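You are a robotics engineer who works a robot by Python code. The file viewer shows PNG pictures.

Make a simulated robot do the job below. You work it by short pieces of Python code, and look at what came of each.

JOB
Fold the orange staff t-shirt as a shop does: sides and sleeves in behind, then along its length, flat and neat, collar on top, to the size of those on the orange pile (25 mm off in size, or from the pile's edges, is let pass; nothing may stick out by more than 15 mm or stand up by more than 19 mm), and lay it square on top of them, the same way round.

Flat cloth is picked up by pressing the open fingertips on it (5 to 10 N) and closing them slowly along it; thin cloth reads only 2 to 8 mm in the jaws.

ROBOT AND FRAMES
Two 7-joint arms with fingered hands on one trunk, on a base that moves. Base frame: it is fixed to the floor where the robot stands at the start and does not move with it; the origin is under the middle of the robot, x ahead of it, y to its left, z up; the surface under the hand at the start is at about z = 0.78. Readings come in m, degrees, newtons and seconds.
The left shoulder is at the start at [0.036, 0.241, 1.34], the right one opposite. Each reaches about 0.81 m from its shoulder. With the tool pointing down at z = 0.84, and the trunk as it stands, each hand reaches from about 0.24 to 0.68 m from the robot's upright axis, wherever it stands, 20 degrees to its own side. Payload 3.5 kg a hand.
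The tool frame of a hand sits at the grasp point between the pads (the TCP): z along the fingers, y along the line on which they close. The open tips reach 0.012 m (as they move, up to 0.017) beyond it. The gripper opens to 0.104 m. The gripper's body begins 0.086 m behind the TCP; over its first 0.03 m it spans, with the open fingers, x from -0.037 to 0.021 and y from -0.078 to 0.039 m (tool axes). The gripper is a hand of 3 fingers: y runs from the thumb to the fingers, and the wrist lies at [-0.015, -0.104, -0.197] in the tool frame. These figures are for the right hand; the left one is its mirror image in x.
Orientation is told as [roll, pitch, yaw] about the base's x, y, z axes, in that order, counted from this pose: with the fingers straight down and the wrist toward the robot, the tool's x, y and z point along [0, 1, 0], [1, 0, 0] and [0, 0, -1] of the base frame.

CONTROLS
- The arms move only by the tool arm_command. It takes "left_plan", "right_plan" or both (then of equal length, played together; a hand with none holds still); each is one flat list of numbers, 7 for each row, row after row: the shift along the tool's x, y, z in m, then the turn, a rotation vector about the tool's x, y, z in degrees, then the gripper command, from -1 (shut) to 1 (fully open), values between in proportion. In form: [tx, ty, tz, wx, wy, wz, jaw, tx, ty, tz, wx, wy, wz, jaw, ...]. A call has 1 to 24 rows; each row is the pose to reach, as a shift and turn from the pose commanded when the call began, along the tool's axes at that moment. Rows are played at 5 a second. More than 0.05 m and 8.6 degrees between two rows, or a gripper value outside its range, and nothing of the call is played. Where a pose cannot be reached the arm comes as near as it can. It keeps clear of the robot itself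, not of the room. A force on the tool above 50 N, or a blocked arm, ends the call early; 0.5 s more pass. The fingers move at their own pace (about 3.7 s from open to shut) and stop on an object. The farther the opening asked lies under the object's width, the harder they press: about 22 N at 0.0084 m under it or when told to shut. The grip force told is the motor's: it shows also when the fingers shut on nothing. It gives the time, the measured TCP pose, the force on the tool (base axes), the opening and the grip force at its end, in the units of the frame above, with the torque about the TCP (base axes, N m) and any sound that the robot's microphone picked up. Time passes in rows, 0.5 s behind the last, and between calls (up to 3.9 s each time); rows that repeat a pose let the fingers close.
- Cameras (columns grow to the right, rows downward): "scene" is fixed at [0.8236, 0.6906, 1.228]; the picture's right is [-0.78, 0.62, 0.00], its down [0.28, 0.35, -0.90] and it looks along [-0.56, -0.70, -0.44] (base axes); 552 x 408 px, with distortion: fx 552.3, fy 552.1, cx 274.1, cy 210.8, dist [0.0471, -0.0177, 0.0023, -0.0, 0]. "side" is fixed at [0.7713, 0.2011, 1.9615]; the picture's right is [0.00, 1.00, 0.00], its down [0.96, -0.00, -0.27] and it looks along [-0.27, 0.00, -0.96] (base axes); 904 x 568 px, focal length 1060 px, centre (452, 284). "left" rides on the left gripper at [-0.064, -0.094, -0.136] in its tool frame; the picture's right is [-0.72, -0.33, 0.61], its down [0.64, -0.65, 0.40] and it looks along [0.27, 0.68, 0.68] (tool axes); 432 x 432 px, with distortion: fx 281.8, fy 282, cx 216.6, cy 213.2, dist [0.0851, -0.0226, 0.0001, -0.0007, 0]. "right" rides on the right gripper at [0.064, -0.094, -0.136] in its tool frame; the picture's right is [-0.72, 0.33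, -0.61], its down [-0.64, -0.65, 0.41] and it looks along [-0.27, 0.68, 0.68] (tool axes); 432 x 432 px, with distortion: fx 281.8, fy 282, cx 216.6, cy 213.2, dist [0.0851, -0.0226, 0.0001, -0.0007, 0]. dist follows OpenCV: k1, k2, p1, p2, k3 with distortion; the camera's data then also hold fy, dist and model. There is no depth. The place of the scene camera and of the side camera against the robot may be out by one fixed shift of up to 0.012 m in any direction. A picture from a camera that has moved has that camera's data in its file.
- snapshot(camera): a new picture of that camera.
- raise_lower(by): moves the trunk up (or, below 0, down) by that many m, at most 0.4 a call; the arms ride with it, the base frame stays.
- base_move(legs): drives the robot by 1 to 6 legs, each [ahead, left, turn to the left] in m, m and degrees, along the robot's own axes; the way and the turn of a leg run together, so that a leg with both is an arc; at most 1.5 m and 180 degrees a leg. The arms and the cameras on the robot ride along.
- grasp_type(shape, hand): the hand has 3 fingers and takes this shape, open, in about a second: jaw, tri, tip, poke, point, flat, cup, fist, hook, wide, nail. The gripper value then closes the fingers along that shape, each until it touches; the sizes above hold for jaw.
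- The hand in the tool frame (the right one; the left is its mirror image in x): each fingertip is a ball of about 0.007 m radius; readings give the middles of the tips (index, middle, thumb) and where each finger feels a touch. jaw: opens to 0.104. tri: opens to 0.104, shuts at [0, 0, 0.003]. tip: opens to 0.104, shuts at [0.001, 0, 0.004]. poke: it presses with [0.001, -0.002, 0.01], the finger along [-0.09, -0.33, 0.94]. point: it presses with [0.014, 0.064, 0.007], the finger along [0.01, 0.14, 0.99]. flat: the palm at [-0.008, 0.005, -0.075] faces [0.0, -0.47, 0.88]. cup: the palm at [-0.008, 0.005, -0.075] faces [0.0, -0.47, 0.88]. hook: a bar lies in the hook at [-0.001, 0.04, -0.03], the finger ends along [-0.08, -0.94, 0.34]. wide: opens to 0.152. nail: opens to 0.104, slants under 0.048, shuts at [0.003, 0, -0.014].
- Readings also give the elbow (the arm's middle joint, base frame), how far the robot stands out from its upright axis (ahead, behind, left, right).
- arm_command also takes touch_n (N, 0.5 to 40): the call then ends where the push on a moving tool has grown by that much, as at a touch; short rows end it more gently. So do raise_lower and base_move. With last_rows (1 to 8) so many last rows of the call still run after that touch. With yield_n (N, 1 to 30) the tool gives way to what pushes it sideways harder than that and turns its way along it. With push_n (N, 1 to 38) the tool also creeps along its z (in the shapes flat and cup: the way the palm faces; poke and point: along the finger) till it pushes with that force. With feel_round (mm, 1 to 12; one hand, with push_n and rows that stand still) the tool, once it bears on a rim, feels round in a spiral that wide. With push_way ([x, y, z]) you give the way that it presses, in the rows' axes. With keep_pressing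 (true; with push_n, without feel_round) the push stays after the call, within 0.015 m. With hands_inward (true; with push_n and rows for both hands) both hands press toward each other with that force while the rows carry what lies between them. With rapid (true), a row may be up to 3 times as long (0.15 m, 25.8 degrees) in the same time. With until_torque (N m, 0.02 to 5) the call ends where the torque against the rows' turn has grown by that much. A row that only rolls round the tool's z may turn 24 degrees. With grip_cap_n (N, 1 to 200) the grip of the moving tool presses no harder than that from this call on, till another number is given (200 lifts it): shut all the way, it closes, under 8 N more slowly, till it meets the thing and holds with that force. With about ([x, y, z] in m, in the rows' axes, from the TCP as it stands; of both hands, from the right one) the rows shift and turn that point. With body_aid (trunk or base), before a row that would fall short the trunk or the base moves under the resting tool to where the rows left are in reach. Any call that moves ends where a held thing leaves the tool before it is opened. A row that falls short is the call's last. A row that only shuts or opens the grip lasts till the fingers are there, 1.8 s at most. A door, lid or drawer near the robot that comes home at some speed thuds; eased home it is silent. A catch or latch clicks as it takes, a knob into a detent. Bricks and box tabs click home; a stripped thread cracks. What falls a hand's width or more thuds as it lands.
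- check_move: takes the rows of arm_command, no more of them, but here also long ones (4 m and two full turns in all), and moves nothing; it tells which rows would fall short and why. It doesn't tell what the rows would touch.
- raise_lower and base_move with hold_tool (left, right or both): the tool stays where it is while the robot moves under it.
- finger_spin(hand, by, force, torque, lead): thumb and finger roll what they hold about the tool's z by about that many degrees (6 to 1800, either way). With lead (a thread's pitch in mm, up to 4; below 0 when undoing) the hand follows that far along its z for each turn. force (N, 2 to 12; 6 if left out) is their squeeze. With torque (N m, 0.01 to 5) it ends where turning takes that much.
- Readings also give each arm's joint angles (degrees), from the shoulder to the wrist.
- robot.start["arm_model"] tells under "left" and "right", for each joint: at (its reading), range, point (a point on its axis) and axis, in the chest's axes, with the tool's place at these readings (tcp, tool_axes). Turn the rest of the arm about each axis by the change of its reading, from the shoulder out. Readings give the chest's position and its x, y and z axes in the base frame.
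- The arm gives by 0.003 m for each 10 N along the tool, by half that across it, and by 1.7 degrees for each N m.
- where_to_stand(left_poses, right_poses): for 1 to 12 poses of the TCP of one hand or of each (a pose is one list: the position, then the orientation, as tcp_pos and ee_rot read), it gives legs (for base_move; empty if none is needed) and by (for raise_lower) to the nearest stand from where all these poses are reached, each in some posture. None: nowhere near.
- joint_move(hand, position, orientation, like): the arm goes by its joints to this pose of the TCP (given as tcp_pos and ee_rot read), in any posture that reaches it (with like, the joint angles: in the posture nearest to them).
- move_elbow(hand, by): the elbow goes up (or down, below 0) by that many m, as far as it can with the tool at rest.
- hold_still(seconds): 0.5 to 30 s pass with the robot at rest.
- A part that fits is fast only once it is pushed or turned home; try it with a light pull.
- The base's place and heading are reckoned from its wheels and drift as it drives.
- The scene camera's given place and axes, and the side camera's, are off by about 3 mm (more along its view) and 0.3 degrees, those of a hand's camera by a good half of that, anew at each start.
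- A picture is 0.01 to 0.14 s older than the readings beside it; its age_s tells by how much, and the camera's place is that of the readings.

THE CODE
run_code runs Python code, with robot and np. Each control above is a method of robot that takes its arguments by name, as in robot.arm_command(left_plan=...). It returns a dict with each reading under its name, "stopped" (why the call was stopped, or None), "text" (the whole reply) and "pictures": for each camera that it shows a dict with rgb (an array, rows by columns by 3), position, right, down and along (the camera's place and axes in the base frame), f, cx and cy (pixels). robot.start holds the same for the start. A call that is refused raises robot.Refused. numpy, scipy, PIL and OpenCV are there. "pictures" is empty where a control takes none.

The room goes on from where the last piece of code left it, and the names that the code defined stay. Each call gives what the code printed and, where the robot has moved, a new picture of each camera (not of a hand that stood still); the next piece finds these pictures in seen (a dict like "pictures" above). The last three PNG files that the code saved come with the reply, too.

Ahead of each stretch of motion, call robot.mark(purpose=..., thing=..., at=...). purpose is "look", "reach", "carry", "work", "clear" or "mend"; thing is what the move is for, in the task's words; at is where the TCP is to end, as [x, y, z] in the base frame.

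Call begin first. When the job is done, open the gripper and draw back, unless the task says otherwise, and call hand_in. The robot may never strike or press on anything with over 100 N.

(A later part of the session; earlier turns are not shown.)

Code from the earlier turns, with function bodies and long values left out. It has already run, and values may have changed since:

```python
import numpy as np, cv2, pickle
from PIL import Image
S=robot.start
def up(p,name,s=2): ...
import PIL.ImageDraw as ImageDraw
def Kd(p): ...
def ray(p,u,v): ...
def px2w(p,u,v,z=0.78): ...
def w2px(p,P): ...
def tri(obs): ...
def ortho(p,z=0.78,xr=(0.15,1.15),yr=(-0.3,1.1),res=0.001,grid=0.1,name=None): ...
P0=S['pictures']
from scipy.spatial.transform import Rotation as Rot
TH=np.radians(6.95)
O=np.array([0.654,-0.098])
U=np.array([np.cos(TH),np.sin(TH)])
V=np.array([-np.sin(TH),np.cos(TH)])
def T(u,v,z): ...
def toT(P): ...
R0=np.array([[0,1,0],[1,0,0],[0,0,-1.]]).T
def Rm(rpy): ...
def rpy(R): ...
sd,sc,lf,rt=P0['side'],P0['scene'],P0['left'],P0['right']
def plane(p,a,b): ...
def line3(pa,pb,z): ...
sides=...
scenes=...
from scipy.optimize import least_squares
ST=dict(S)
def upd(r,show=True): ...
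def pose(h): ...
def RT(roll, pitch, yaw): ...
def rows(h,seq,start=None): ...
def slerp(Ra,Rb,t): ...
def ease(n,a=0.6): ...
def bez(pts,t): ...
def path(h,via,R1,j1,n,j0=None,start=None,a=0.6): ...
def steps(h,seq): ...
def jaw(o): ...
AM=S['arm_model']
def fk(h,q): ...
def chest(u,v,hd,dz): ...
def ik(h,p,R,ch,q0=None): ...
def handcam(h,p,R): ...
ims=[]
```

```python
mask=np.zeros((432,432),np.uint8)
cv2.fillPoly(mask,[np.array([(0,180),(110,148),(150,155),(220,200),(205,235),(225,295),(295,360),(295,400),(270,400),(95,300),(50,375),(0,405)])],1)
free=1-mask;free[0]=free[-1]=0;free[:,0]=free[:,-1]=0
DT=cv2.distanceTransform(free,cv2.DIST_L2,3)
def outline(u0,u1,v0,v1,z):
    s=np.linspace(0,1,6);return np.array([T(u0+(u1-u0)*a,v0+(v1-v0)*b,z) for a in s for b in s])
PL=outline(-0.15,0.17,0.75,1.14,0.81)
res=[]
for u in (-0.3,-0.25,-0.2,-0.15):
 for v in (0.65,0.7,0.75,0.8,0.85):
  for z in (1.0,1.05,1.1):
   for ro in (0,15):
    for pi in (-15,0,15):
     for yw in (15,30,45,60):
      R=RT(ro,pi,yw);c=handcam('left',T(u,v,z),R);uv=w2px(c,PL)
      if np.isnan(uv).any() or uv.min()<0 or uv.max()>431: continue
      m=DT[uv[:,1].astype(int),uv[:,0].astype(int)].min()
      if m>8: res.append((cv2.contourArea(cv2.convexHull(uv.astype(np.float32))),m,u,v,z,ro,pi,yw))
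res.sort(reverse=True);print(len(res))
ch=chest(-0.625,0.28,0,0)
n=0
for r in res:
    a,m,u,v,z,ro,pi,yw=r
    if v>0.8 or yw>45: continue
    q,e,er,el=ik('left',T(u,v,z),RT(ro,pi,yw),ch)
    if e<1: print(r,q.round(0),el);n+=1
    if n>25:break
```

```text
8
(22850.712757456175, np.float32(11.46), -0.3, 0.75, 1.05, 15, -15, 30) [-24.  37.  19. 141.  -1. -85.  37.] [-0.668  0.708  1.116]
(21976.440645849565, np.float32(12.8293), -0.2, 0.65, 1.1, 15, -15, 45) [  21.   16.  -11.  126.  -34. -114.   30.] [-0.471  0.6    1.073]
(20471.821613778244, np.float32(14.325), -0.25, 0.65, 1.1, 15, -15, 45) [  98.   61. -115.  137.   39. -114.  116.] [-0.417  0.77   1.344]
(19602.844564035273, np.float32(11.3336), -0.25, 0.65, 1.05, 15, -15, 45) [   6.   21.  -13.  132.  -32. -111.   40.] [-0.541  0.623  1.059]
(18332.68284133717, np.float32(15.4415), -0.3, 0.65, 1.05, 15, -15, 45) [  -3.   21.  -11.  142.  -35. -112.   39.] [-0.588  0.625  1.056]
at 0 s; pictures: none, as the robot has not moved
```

```python
print('behind',toT(px2w(sc,288,192,0)),toT(px2w(sc,415,195,0)),toT(px2w(sc,550,245,0)))
def base_leg(u,v,hd):
    x,y,h=ST['robot x, y, heading'];g=T(u,v,0)[:2];dh=np.degrees(TH)+hd-h
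    a=np.radians(h+dh/2);d=g-np.array([x,y]);k=1 if abs(dh)<1e-3 else np.radians(dh/2)/np.sin(np.radians(dh/2))
    return [float(k*(d@[np.cos(a),np.sin(a)])),float(k*(d@[-np.sin(a),np.cos(a)])),float(dh)]
def baseT():
    x,y,h=ST['robot x, y, heading'];return toT([x,y,0])[:2].round(3),round(h-np.degrees(TH),1)
leg=base_leg(-0.72,0.275,0);print(leg)
robot.mark(purpose='reach',thing='orange staff t-shirt',at=list(map(float,T(-0.43,0.61,1.0))))
r=upd(robot.base_move(legs=[leg]));print(baseT())
L=path('left',[T(-0.3,0.75,1.05)],RT(15,-15,30),jaw(0.06),8,j0=1)
Rr=path('right',[T(-0.2,0.1,1.05),T(-0.225,0.04,1.0)],RT(0,0,0),jaw(0.06),8,j0=1)
print(steps('left',L),steps('right',Rr))
print(robot.check_move(left_plan=rows('left',L),right_plan=rows('right',Rr))['text'])
```

```text
behind [-1.722 -1.084  0.   ] [-2.166 -0.578  0.   ] [-2.12   0.128  0.   ]
[-0.08780342141308438, 0.09202161356989372, 7.05]
t 1.8 stopped None
  left T [-0.427  0.606  0.998] rot [0.0, 0.1, 6.8] F [0.1, 0.3, 0.0] open 0.1038 gf 0.1
  right T [-0.198  0.226  1.076] rot [0.0, 0.0, 6.9] F [-0.4, -0.6, 0.0] open 0.1038 gf 0.0
(array([-0.718,  0.275]), np.float64(-0.2))
(np.float64(0.033), np.float64(6.3)) (np.float64(0.035), np.float64(0.0))
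every row is in reach
left fingertips at the last pose, as now bent (base frame): [[0.314, 0.641, 1.061], [0.304, 0.654, 1.064], [0.22, 0.577, 1.033]]
right fingertips at the last pose, as now bent (base frame): [[0.482, -0.072, 0.997], [0.486, -0.089, 0.996], [0.367, -0.092, 0.998]]
at 2 s; pictures: scene, right, left, side
```

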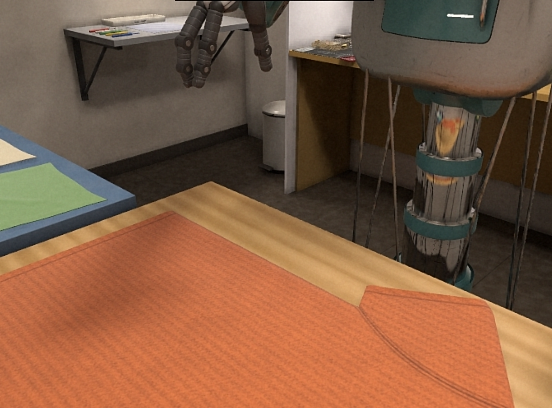

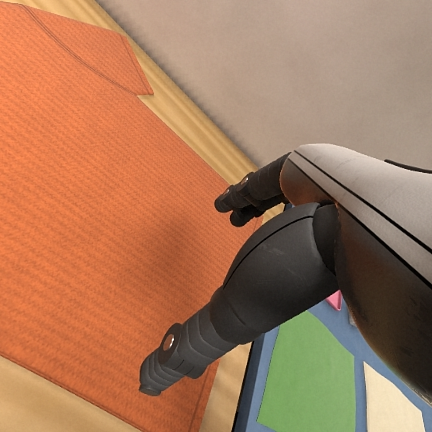

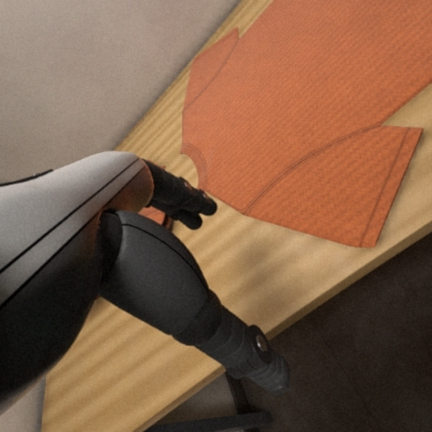

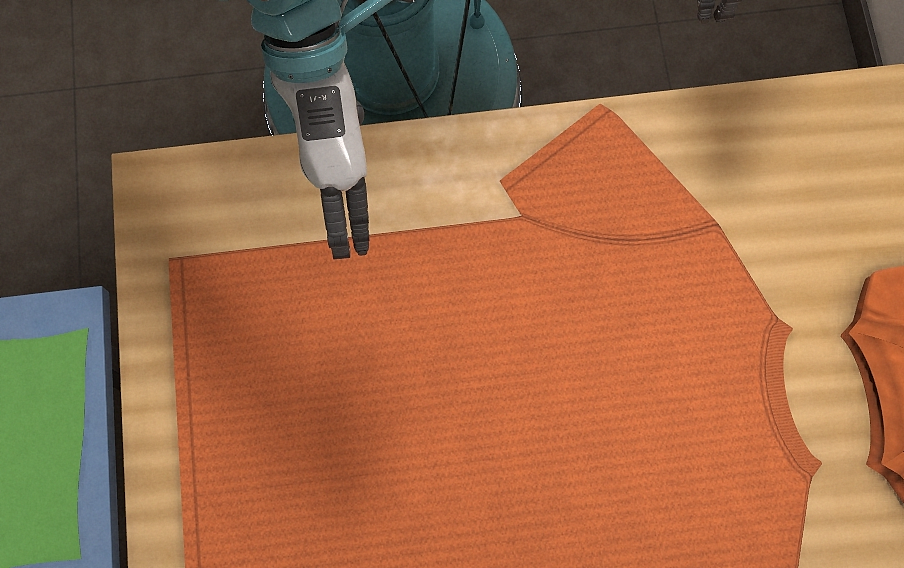

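```python
P1=dict(seen)
robot.mark(purpose='look',thing='orange pile',at=list(map(float,T(-0.3,0.75,1.05))))
r=upd(robot.arm_command(left_plan=rows('left',L),right_plan=rows('right',Rr)))
print(r['left_fingertips'],r['right_fingertips'],r['left_joint angles'],r['right_joint angles'])
P2=r['pictures'];print(P2.keys())
def orthoT(p,z=0.783,ur=(-0.45,0.45),vr=(-0.1,1.3),res=0.001,grid=0.1,name=None):
    us=np.arange(ur[0],ur[1],res);vs=np.arange(vr[0],vr[1],res)
    A,B=np.meshgrid(us,vs,indexing='ij');P=np.stack([O[0]+A*U[0]+B*V[0],O[1]+A*U[1]+B*V[1],np.full_like(A,z)],-1)
    uv=np.nan_to_num(w2px(p,P),nan=-10).astype(np.float32)
    im=np.ascontiguousarray(cv2.remap(p['rgb'],uv[...,0],uv[...,1],cv2.INTER_CUBIC))
    if grid:
        ov=im.copy()
        for x in np.arange(np.ceil(ur[0]/grid-1e-6)*grid,ur[1],grid):
            k=int(round((x-ur[0])/res));cv2.line(ov,(0,k),(im.shape[1],k),(0,255,255),1)
            for w in (im,ov):cv2.putText(w,'%.2f'%x,(2,k-3),0,0.45,(255,255,255),1)
        for y in np.arange(np.ceil(vr[0]/grid-1e-6)*grid,vr[1],grid):
            k=int(round((y-vr[0])/res));cv2.line(ov,(k,0),(k,im.shape[0]),(0,255,255),1)
            for w in (im,ov):cv2.putText(w,'%.2f'%y,(k+2,12),0,0.45,(255,255,255),1)
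        im=cv2.addWeighted(im,0.7,ov,0.3,0)
    if name: Image.fromarray(im).save(name)
    return im
up(P2['left'],'l.png',3)
```

```text
t 3.9 stopped None
  left T [-0.301  0.751  1.05 ] rot [14.7, -15.0, 37.1] F [-0.7, -0.6, 1.3] open 0.0645 gf 5.3
  right T [-0.226  0.041  1.   ] rot [0.0, 0.0, 7.0] F [0.1, 0.2, 0.3] open 0.0577 gf 0.1
[[-0.006, 0.0366, 0.0036], [0.0109, 0.0374, 0.0041], [-0.0004, -0.0403, 0.0021]] [[0.0057, 0.0347, 0.0036], [-0.011, 0.0365, 0.0032], [0.0, -0.0337, 0.0028]] [-0.2, 40.6, 4.6, 123.3, -1.0, -86.1, 37.4] [29.5, 36.7, -33.5, 109.5, 23.6, -79.6, 38.8]
dict_keys([])
Traceback (most recent call last):
  File "code8", line 23, in <module>
    up(P2['left'],'l.png',3)
       ~~^^^^^^^^
KeyError: 'left'
at 4 s; pictures: scene, right, left, side
```

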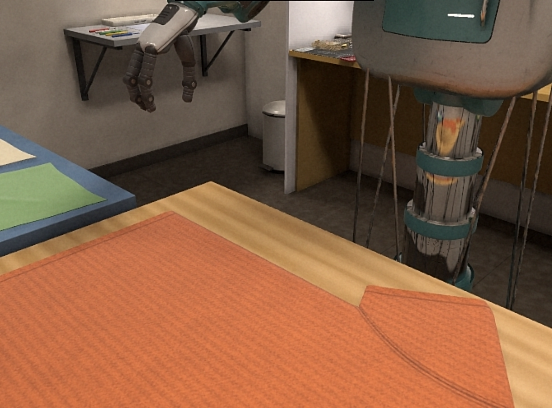

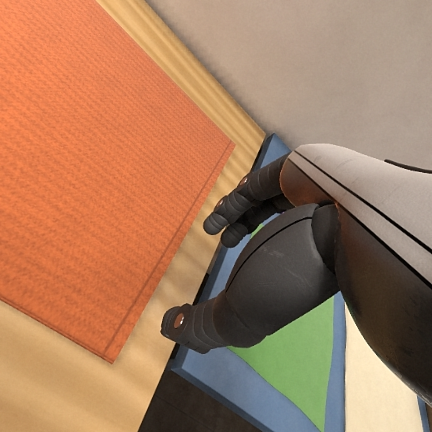

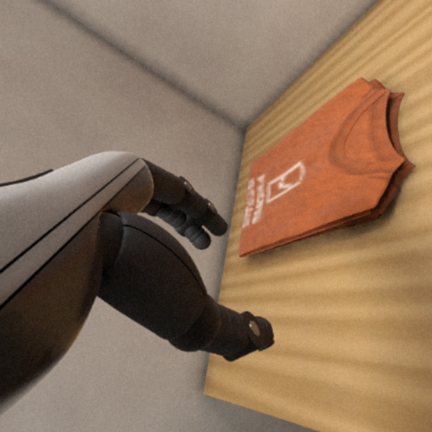

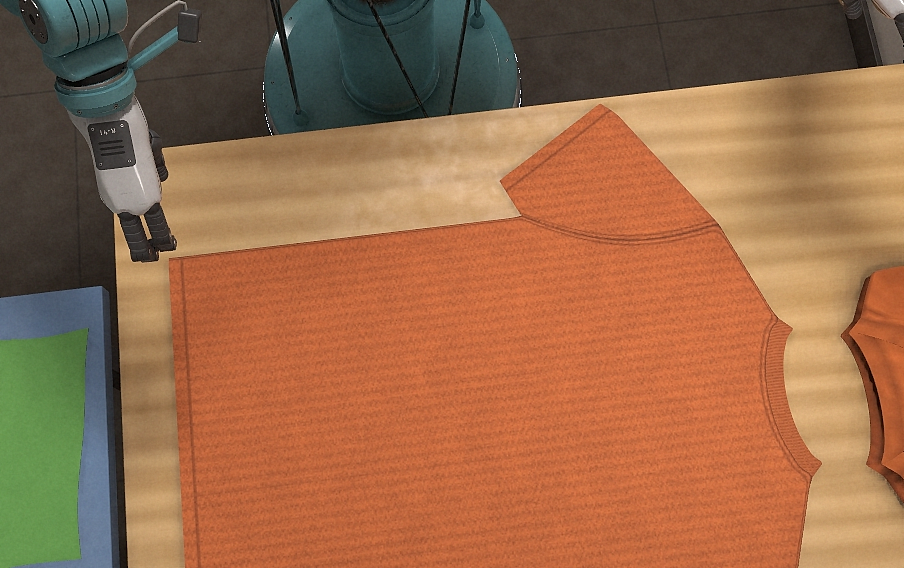

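```python
P2=dict(seen)
def crop(p,x0,y0,x1,y1,s,name):
    im=Image.fromarray(p['rgb'][y0:y1,x0:x1]).resize(((x1-x0)*s,(y1-y0)*s),Image.LANCZOS)
    d=ImageDraw.Draw(im)
    for x in range((x0+9)//10*10,x1,10):
        X=(x-x0+0.5)*s;d.line([X,0,X,6],fill='cyan'); 
        if x%20==0:d.text((X-8,8),str(x),fill='cyan')
    for y in range((y0+9)//10*10,y1,10):
        Y=(y-y0+0.5)*s;d.line([0,Y,6,Y],fill='cyan')
        if y%20==0:d.text((8,Y-5),str(y),fill='cyan')
    im.save(name)
crop(P2['left'],220,60,432,272,6,'a.png');crop(P2['side'],824,250,904,520,5,'b.png')
orthoT(P2['left'],z=0.81,ur=(-0.25,0.25),vr=(0.65,1.3),res=0.0005,grid=0.05,name='c.png')
```

```text
at 4 s; pictures: a.png, b.png, c.png
```

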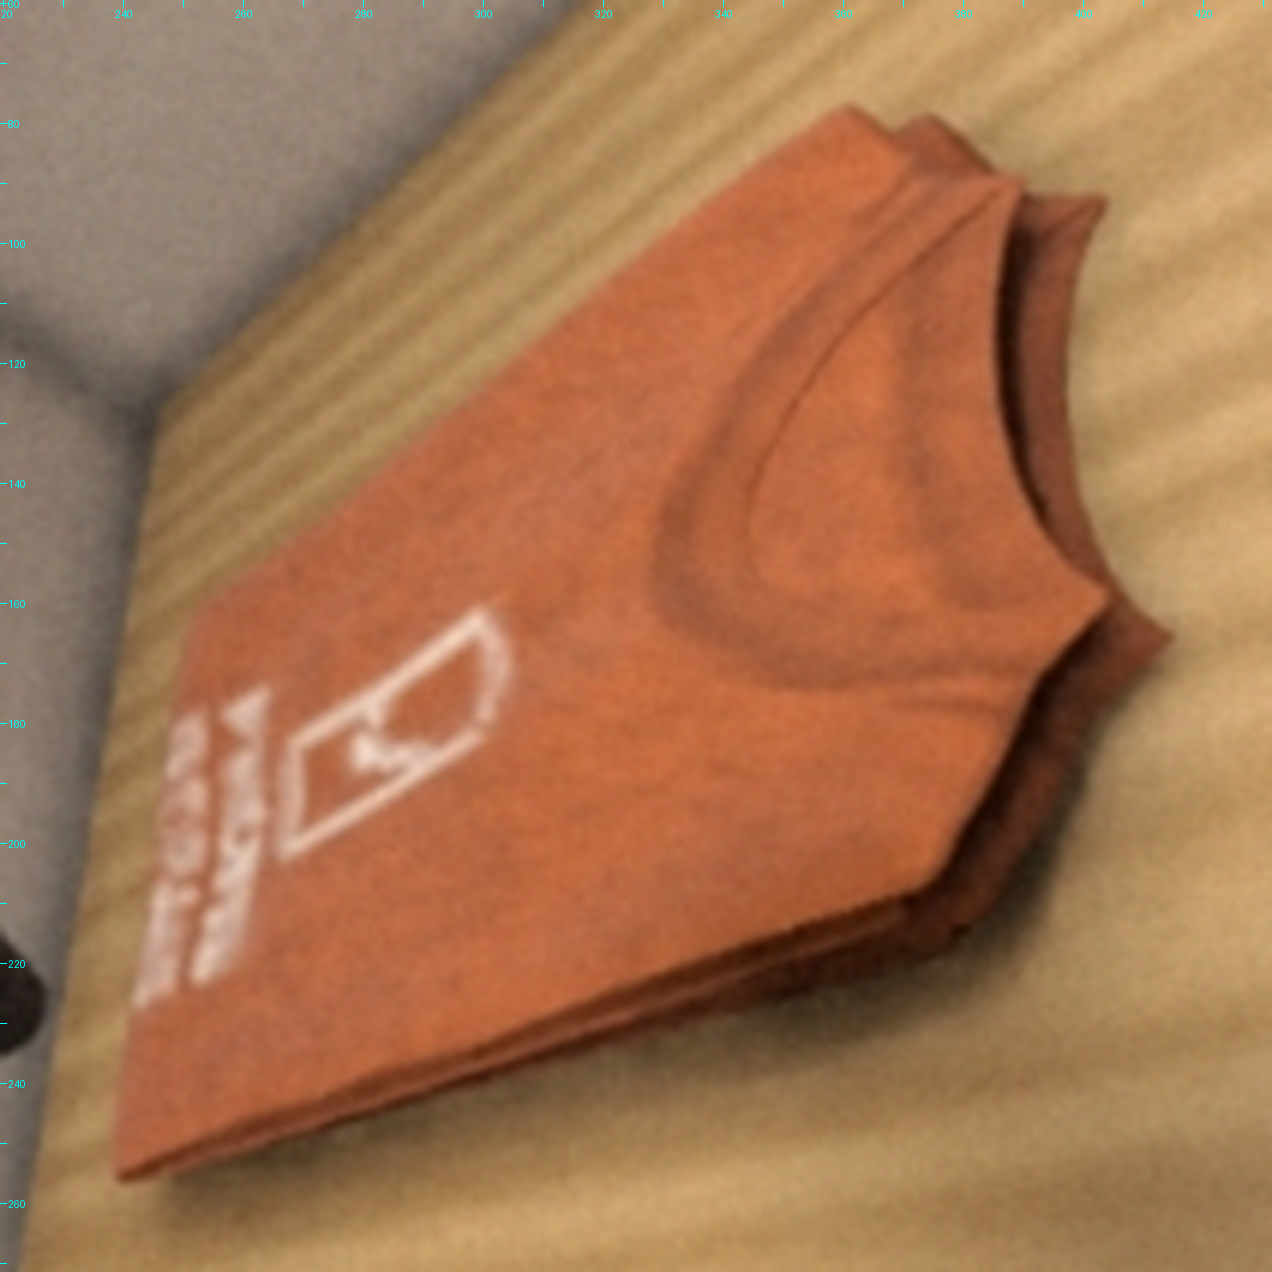

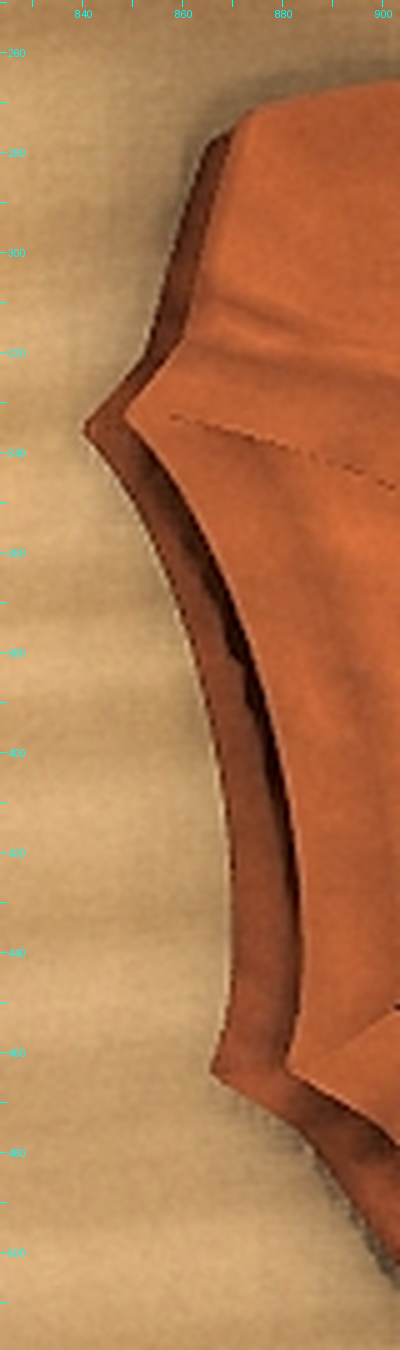

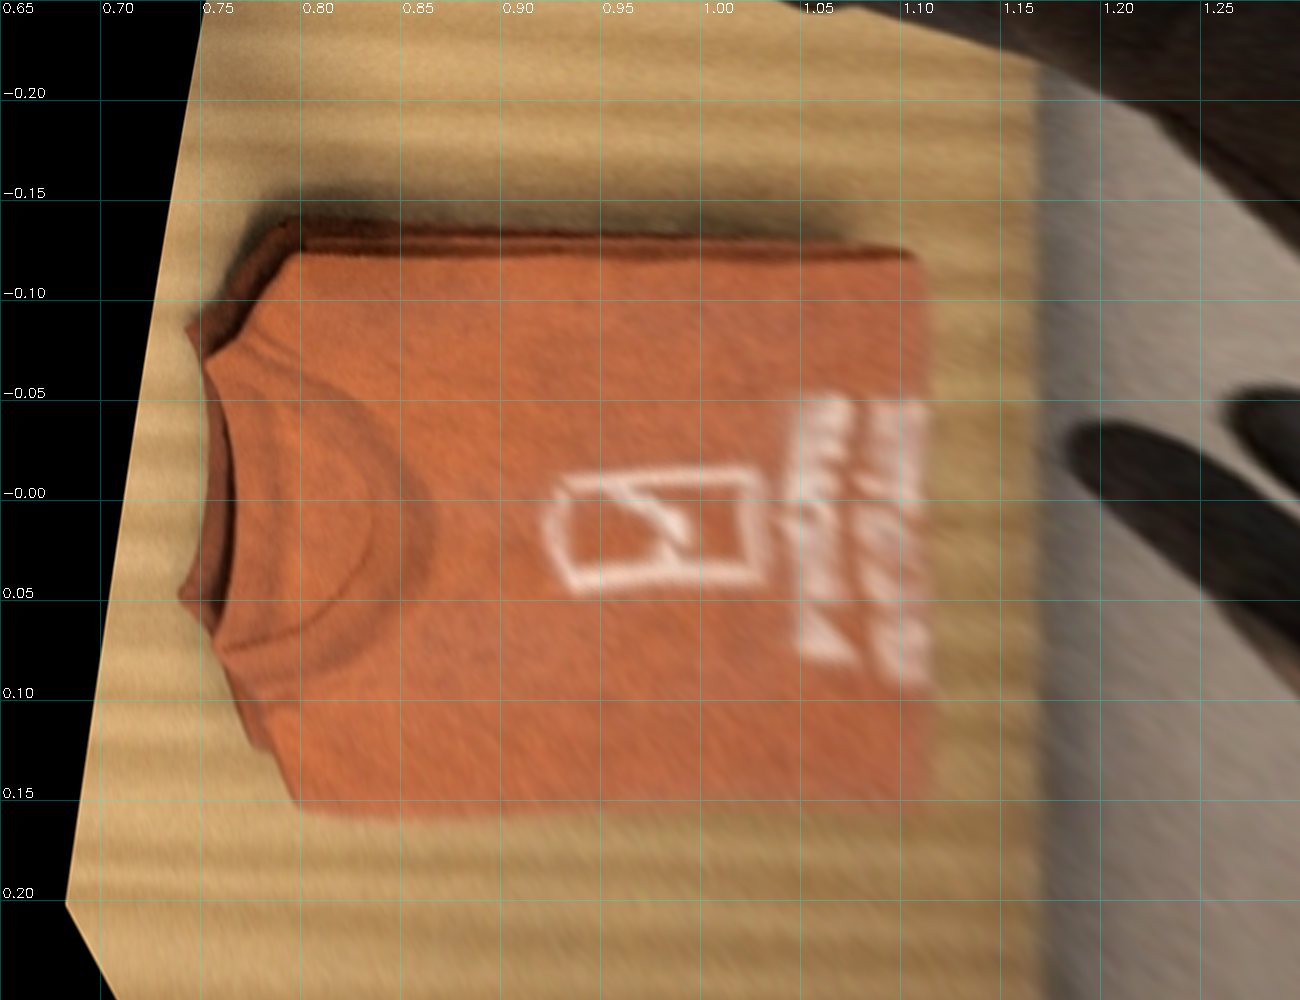

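```python
l2,s2=P2['left'],P2['side']
for nm,a,b in (('top near tip',(404.5,159),(848.3,332.3)),('top far tip',(389.7,89.3),(880.8,463.5)),('low near tip',(415,165.5),(840,335.3)),('low far tip',(404,92.3),(865.8,464.3)),('top near shoulder corner',(374,207),(873.5,272.5))):
    X,e=tri([(l2,*a),(s2,*b)]);print(nm,toT(X),np.round(e,4))
for z in (0.805,0.81,0.815,0.82):
    print(z,[toT(px2w(l2,*a,z))[:2] for a in ((404.5,159),(389.7,89.3),(374,207),(361,77),(238.5,255),(251,162))])
print('table corner',toT(px2w(l2,246,127)),toT(px2w(l2,204,392)))
# shirt outline from side camera and hand cameras
for nm,uv in dict(hem=(169.3,258.3),arm=(521.7,215.3),cuffl=(500.2,180.3),tip=(601,104.5),sh=(717,222),neck=(777,315),ct=(792.3,328.5),ct2=(821.5,463.5),neck2=(811.5,476)).items(): print(nm,toT(px2w(s2,*uv,0.783)))
a=orthoT(P1['left'],ur=(-0.45,0.45),vr=(-0.1,0.8));b=orthoT(s2,ur=(-0.45,0.45),vr=(-0.1,0.8));c=orthoT(P1['right'],ur=(-0.45,0.45),vr=(-0.1,0.8));d=orthoT(P2['right'],ur=(-0.45,0.45),vr=(-0.1,0.8))
Image.fromarray(np.hstack([a,b])).save('a.png');Image.fromarray(np.hstack([c,d])).save('b.png')
print('leg foot',[toT(px2w(P1['left'],*uv,0.02)) for uv in ((268,420),(240,400),(180,430))])
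```

```text
top near tip [-0.062  0.756  0.803] [0.001 0.001]
top far tip [0.085 0.76  0.802] [0. 0.]
low near tip [-0.063  0.754  0.783] [0.001 0.001]
low far tip [0.083 0.75  0.783] [0.001 0.001]
top near shoulder corner [-0.125  0.796  0.812] [0. 0.]
0.805 [array([-0.064,  0.754]), array([0.081, 0.758]), array([-0.12,  0.8 ]), array([0.16 , 0.801]), array([-0.116,  1.117]), array([0.162, 1.122])]
0.81 [array([-0.068,  0.752]), array([0.074, 0.756]), array([-0.123,  0.797]), array([0.152, 0.798]), array([-0.12,  1.11]), array([0.155, 1.114])]
0.815 [array([-0.073,  0.75 ]), array([0.068, 0.754]), array([-0.127,  0.794]), array([0.144, 0.795]), array([-0.123,  1.102]), array([0.147, 1.106])]
0.82 [array([-0.077,  0.748]), array([0.061, 0.751]), array([-0.131,  0.791]), array([0.137, 0.792]), array([-0.127,  1.094]), array([0.139, 1.099])]
table corner [0.399 1.225 0.78 ] [-0.386  1.214  0.78 ]
hem [-0.248  0.     0.783]
arm [-0.251  0.415  0.783]
cuffl [-0.297  0.395  0.783]
tip [-0.38   0.53   0.783]
sh [-0.215  0.641  0.783]
neck [-0.096  0.688  0.783]
ct [-0.078  0.702  0.783]
ct2 [0.076 0.703 0.783]
neck2 [0.088 0.689 0.783]
leg foot [array([-0.349,  1.158,  0.02 ]), array([-0.253,  1.242,  0.02 ]), array([-0.221,  1.567,  0.02 ])]
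at 4 s; pictures: a.png, b.png
```

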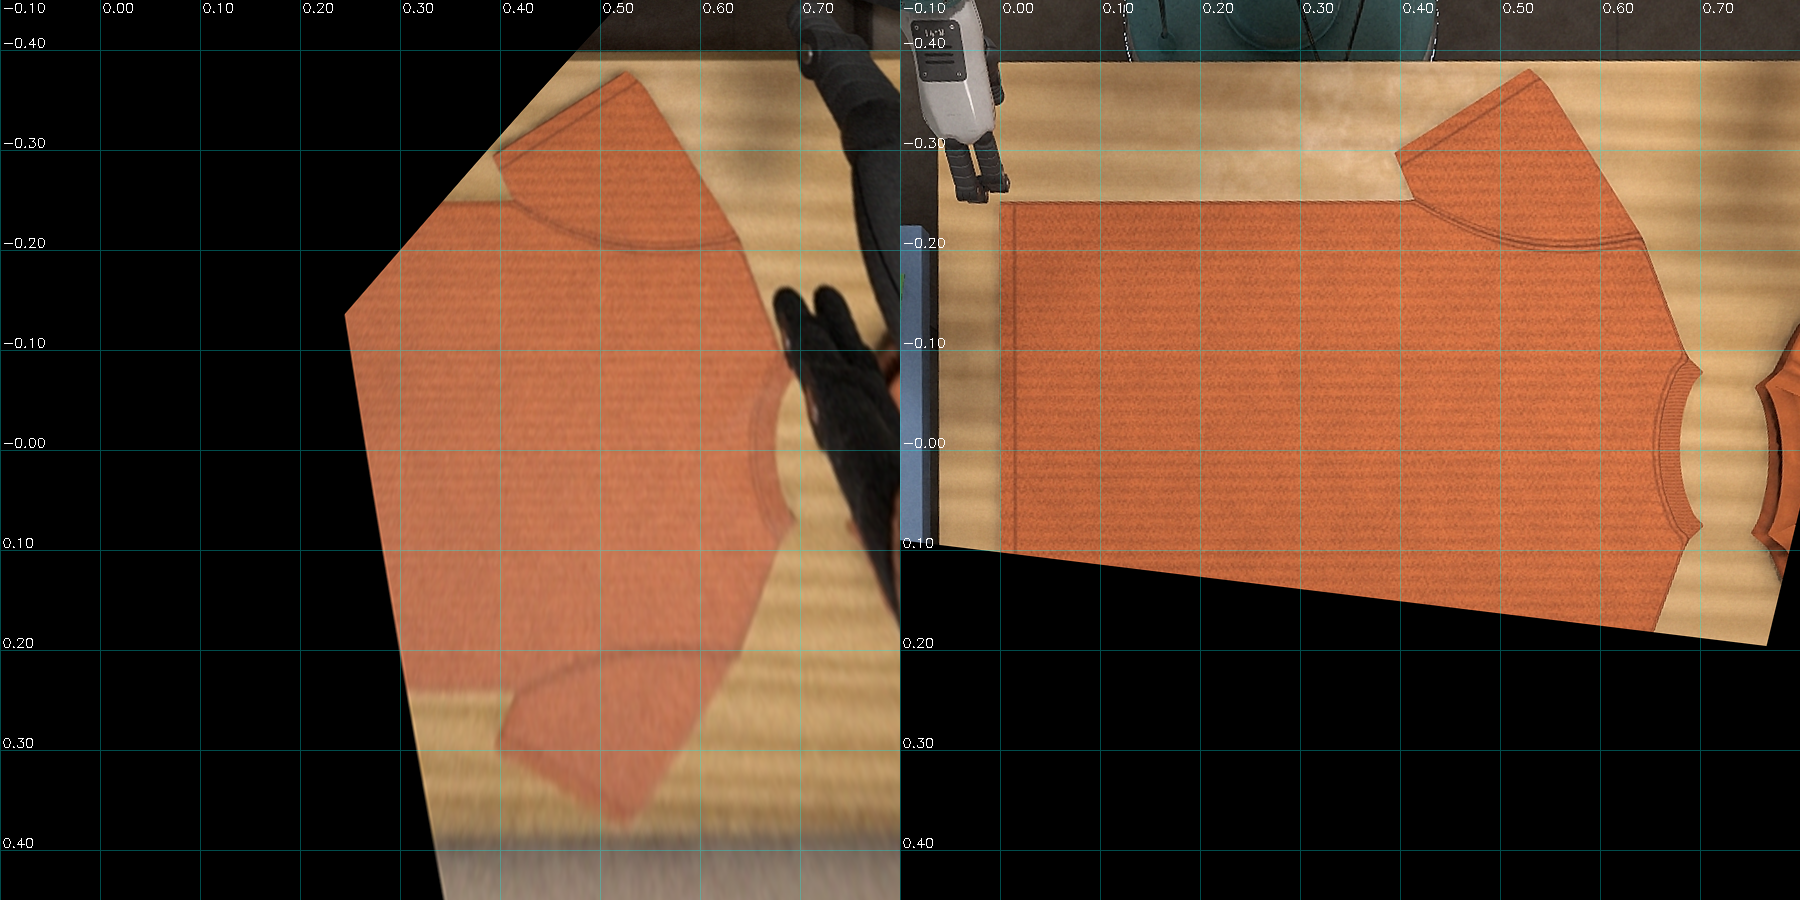

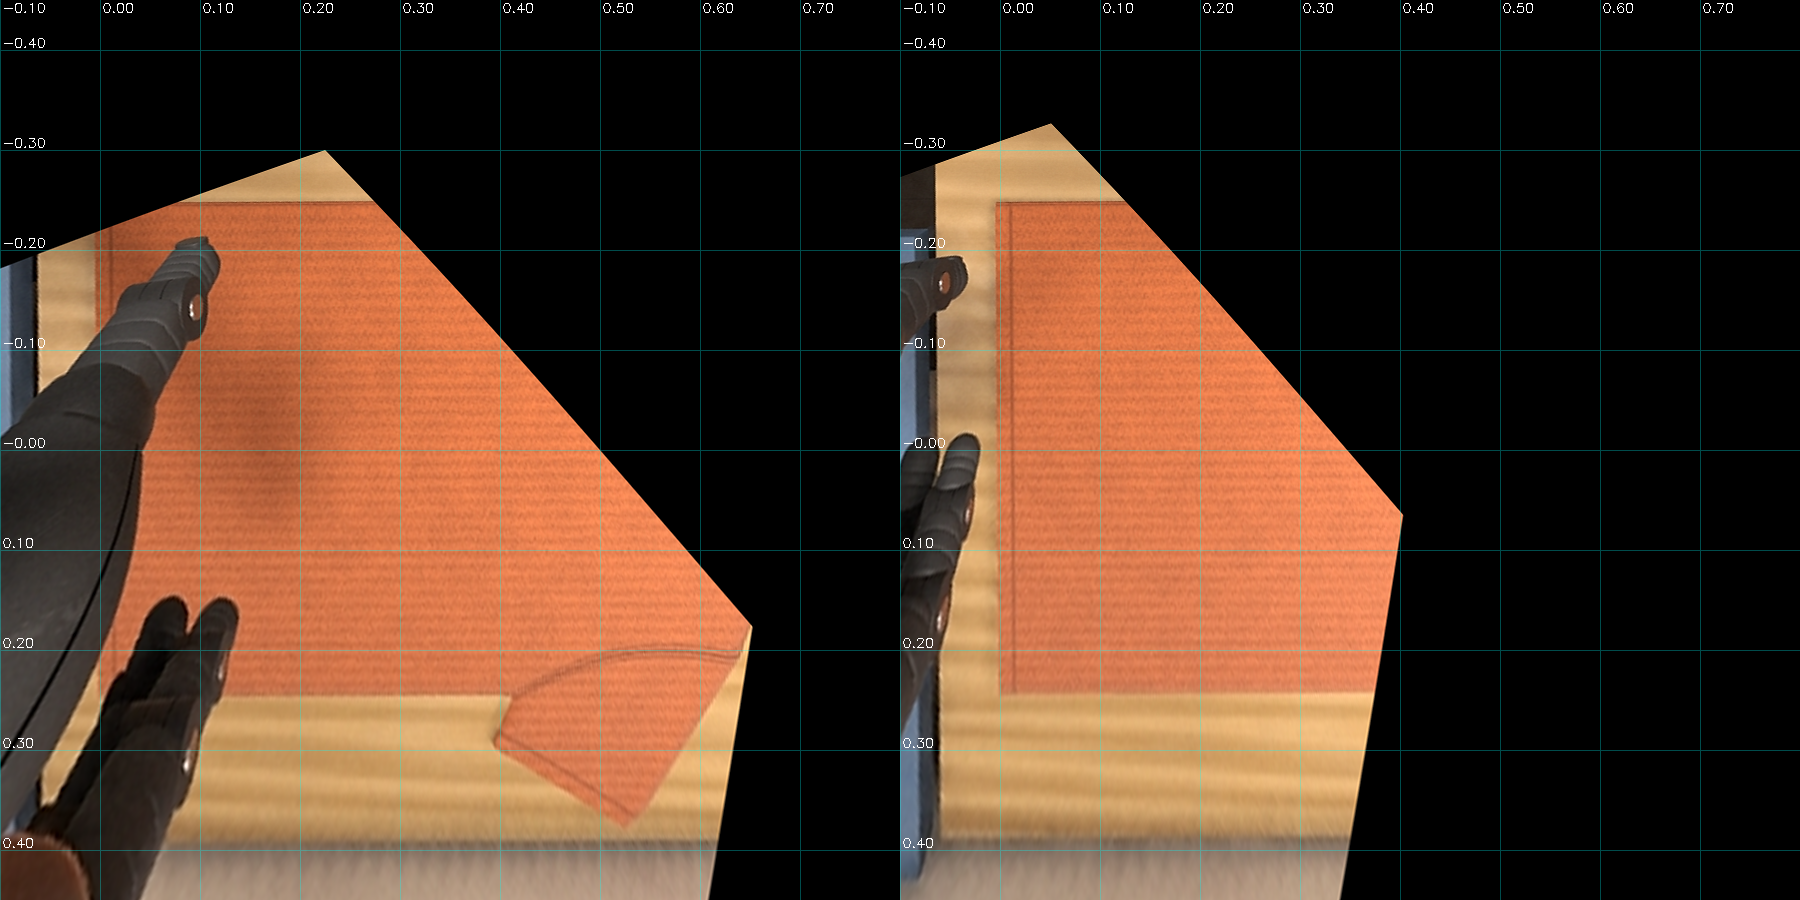

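```python
def testseq(h,seq,ch,q0=None):
    q=q0 if q0 is not None else ST[h+'_joint angles']
    for (u,v,z,ro,pi,yw) in seq:
        q,e,er,el=ik(h,T(u,v,z),RT(ro,pi,yw),ch,q)
        print('  ',h,(u,v,z,ro,pi,yw),'err %.1f %.1f'%(e,er),q.round(0),el.round(2))
for dz in (0,-0.06,-0.12):
    print('dz',dz);ch=chest(-0.718,0.275,0,dz)
    testseq('left',[(-0.345,0.525,0.797,0,0,0),(-0.45,0.525,0.86,0,0,0),(-0.51,0.525,0.89,0,0,0),(-0.35,0.525,0.93,0,20,0),(-0.165,0.525,0.81,0,20,0),(-0.165,0.525,0.81,0,35,0)],ch)
    testseq('right',[(-0.216,0.02,0.797,0,0,0),(-0.40,0.02,0.82,0,0,0),(-0.35,0.02,0.84,0,20,0),(-0.29,0.02,0.81,0,35,0)],ch)
```

```text
dz 0
   left (-0.345, 0.525, 0.797, 0, 0, 0) err 0.0 0.0 [ -8.  25. -20. 100.   2. -48.  31.] [-0.7   0.63  1.06]
   left (-0.45, 0.525, 0.86, 0, 0, 0) err 0.0 0.0 [-26.  42. -24. 127.  -8. -55.  51.] [-0.77  0.71  1.12]
   left (-0.51, 0.525, 0.89, 0, 0, 0) err 0.0 0.0 [-38.  50. -25. 138. -18. -57.  63.] [-0.79  0.74  1.17]
   left (-0.35, 0.525, 0.93, 0, 20, 0) err 0.0 0.0 [ 12.  37. -25. 116.  29. -91.  35.] [-0.61  0.69  1.1 ]
   left (-0.165, 0.525, 0.81, 0, 20, 0) err 0.0 0.0 [ 48.  10. -31.  29.  28. -53.   7.] [-0.45  0.55  1.15]
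   left (-0.165, 0.525, 0.81, 0, 35, 0) err 18.6 7.0 [ 58.   6. -40.  11.  38. -55.   3.] [-0.42  0.53  1.19]
   right (-0.216, 0.02, 0.797, 0, 0, 0) err 0.0 0.0 [ 22.  28. -39.  73.  13. -43.  36.] [-0.57 -0.09  1.09]
   right (-0.4, 0.02, 0.82, 0, 0, 0) err 0.0 0.0 [ -8.  46. -38. 113.  -6. -51.  60.] [-0.7  -0.17  1.12]
   right (-0.35, 0.02, 0.84, 0, 20, 0) err 0.0 0.0 [ 14.  40. -39. 102.  28. -71.  39.] [-0.61 -0.15  1.11]
   right (-0.29, 0.02, 0.81, 0, 35, 0) err 0.0 0.0 [ 33.  25. -41.  65.  38. -77.  21.] [-0.52 -0.08  1.11]
dz -0.06
   left (-0.345, 0.525, 0.797, 0, 0, 0) err 0.0 0.0 [ -8.  29. -18. 113.   5. -59.  30.] [-0.71  0.65  1.01]
   left (-0.45, 0.525, 0.86, 0, 0, 0) err 0.0 0.0 [-27.  46. -19. 139.  -2. -65.  50.] [-0.76  0.72  1.08]
   left (-0.51, 0.525, 0.89, 0, 0, 0) err 27.6 4.8 [-32.  68. -35. 143. -22. -58.  83.] [-0.73  0.79  1.16]
   left (-0.35, 0.525, 0.93, 0, 20, 0) err 0.0 0.0 [ 47.  60. -64. 123.  50. -81.  59.] [-0.55  0.76  1.17]
   left (-0.165, 0.525, 0.81, 0, 20, 0) err 0.0 0.0 [ 56.  26. -67.  52.  53. -59.  27.] [-0.45  0.62  1.12]
   left (-0.165, 0.525, 0.81, 0, 35, 0) err 6.2 2.5 [ 66.   7. -68.  11.  67. -63.   4.] [-0.41  0.53  1.15]
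   right (-0.216, 0.02, 0.797, 0, 0, 0) err 0.0 0.0 [ 22.  32. -37.  87.  16. -54.  37.] [-0.57 -0.11  1.04]
   right (-0.4, 0.02, 0.82, 0, 0, 0) err 0.0 0.0 [ -6.  53. -39. 125.  -0. -60.  62.] [-0.69 -0.2   1.08]
   right (-0.35, 0.02, 0.84, 0, 20, 0) err 0.0 0.0 [ 18.  45. -38. 112.  33. -80.  43.] [-0.6  -0.17  1.07]
   right (-0.29, 0.02, 0.81, 0, 35, 0) err 0.0 0.0 [ 35.  30. -41.  78.  41. -86.  27.] [-0.52 -0.1   1.06]
dz -0.12
   left (-0.345, 0.525, 0.797, 0, 0, 0) err 0.0 0.0 [ -7.  31. -15. 124.   9. -71.  30.] [-0.7   0.66  0.96]
   left (-0.45, 0.525, 0.86, 0, 0, 0) err 25.8 4.5 [-22.  -1.  12. 143.  12. -85.  -8.] [-0.78  0.51  0.93]
   left (-0.51, 0.525, 0.89, 0, 0, 0) err 52.2 17.5 [ -17.  -22.   48.  143.   43. -100.  -42.] [-0.76  0.42  0.94]
   left (-0.35, 0.525, 0.93, 0, 20, 0) err 0.0 0.0 [  24.   36.  -18.  127.   39. -114.   37.] [-0.56  0.68  1.  ]
   left (-0.165, 0.525, 0.81, 0, 20, 0) err 0.0 0.0 [ 45.  19. -30.  64.  29. -80.  16.] [-0.47  0.6   1.02]
   left (-0.165, 0.525, 0.81, 0, 35, 0) err 0.0 0.0 [ 61.  10. -30.  29.  30. -82.   5.] [-0.41  0.55  1.09]
   right (-0.216, 0.02, 0.797, 0, 0, 0) err 0.0 0.0 [ 24.  36. -35.  97.  20. -64.  37.] [-0.57 -0.13  0.99]
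   right (-0.4, 0.02, 0.82, 0, 0, 0) err 0.0 0.0 [ -4.  58. -35. 136.   7. -69.  62.] [-0.68 -0.21  1.05]
   right (-0.35, 0.02, 0.84, 0, 20, 0) err 0.0 0.0 [ 21.  48. -35. 120.  38. -89.  44.] [-0.59 -0.18  1.02]
   right (-0.29, 0.02, 0.81, 0, 35, 0) err 0.0 0.0 [ 37.  34. -39.  87.  45. -95.  30.] [-0.51 -0.12  1.02]
at 4 s; pictures: none, as the robot has not moved
```

```python
def go(L=None,R=None,check=True,**kw):
    a={}
    if L is not None:a['left_plan']=rows('left',L)
    if R is not None:a['right_plan']=rows('right',R)
    if check:
        t=robot.check_move(**a)['text']
        if not t.startswith('every row'):
            print('CHECK:',t);raise RuntimeError('not in reach')
    return upd(robot.arm_command(**a,**kw))
def mark(p,t,at): robot.mark(purpose=p,thing=t,at=[float(x) for x in at])
gl=T(-0.344,0.526,0.812);gr=T(-0.215,0.018,0.812);J=jaw(0.042)
L=path('left',[T(-0.344,0.526,0.97),gl],RT(0,0,0),J,13,j0=jaw(0.06))
Rr=path('right',[T(-0.215,0.018,0.92),gr],RT(0,0,0),J,13,j0=jaw(0.06))
print(steps('left',L),steps('right',Rr))
mark('reach','near sleeve and hem corner of the orange t-shirt',gl)
r=go(L,Rr);print(r['left_fingertips'],r['right_fingertips'])
```

```text
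(np.float64(0.036), np.float64(3.9)) (np.float64(0.02), np.float64(0.0))
t 7.0 stopped None
  left T [-0.344  0.527  0.811] rot [0.2, 0.0, 7.1] F [-0.1, 0.7, 0.1] open 0.0422 gf 0.1
  right T [-0.215  0.017  0.812] rot [-0.1, 0.0, 7.0] F [-0.2, 0.0, 0.4] open 0.0418 gf 0.1
[[-0.006, 0.0288, 0.0041], [0.011, 0.0282, 0.0039], [-0.0006, -0.0286, 0.0033]] [[0.0062, 0.0271, 0.0042], [-0.0107, 0.0281, 0.0035], [-0.0001, -0.0288, 0.0027]]
at 7 s; pictures: scene, right, left, side
```

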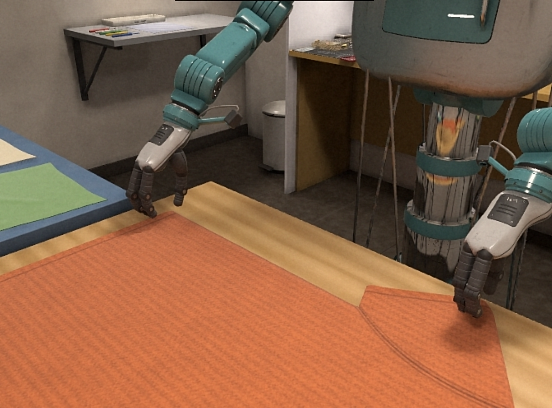

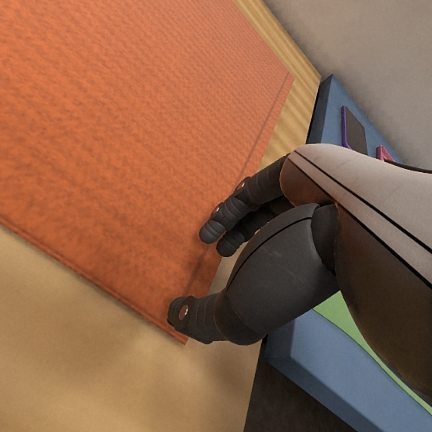

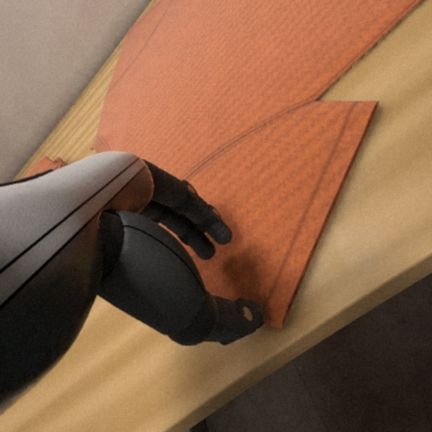

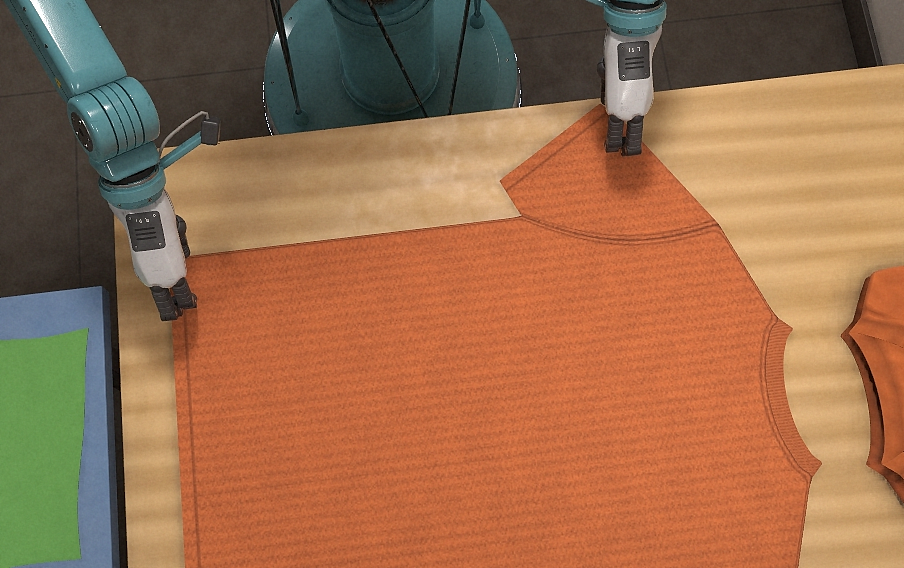

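```python
P3=dict(seen)
def tips(h):
    p,R=pose(h);return [p+R@np.array(t) for t in ST[h+'_fingertips']]
def tipview(P,z=0.784,s=3,name='a.png',hands=('left','right')):
    ims=[]
    for h in hands:
        im=cv2.resize(P[h]['rgb'],None,fx=s,fy=s,interpolation=cv2.INTER_CUBIC)
        for t in tips(h):
            for q,col in ((t,(0,255,0)),(np.r_[t[:2],z],(0,255,255))):
                uv=(w2px(P[h],q)+0.5)*s;cv2.circle(im,tuple(uv.astype(int)),5,col,1)
        ims.append(im[120*s:,40*s:340*s] if h=='right' else im[120*s:,92*s:392*s])
    Image.fromarray(np.hstack(ims)).save(name)
tipview(P3)
print(toT(px2w(P3['left'],282,329,0.783)),toT(px2w(P3['right'],186,345,0.783)))
print(tri([(P3['left'],377.5,101),(P3['side'],500.2,180.3)]))
im=P3['side']['rgb'].copy();im=cv2.resize(im,None,fx=2,fy=2,interpolation=cv2.INTER_CUBIC)
for h in ('left','right'):
    for t in tips(h): cv2.circle(im,tuple(((w2px(P3['side'],t)+0.5)*2).astype(int)),4,(0,255,0),1)
Image.fromarray(np.hstack([im[400:700,250:500],im[100:400,1130:1380]])).resize((1500,900),Image.LANCZOS).save('b.png')
```

```text
[-0.38   0.525  0.783] [-0.248 -0.006  0.783]
(array([0.312, 0.258, 0.785]), [0.000596861311615499, 0.0005968613116155078])
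at 7 s; pictures: a.png, b.png
```

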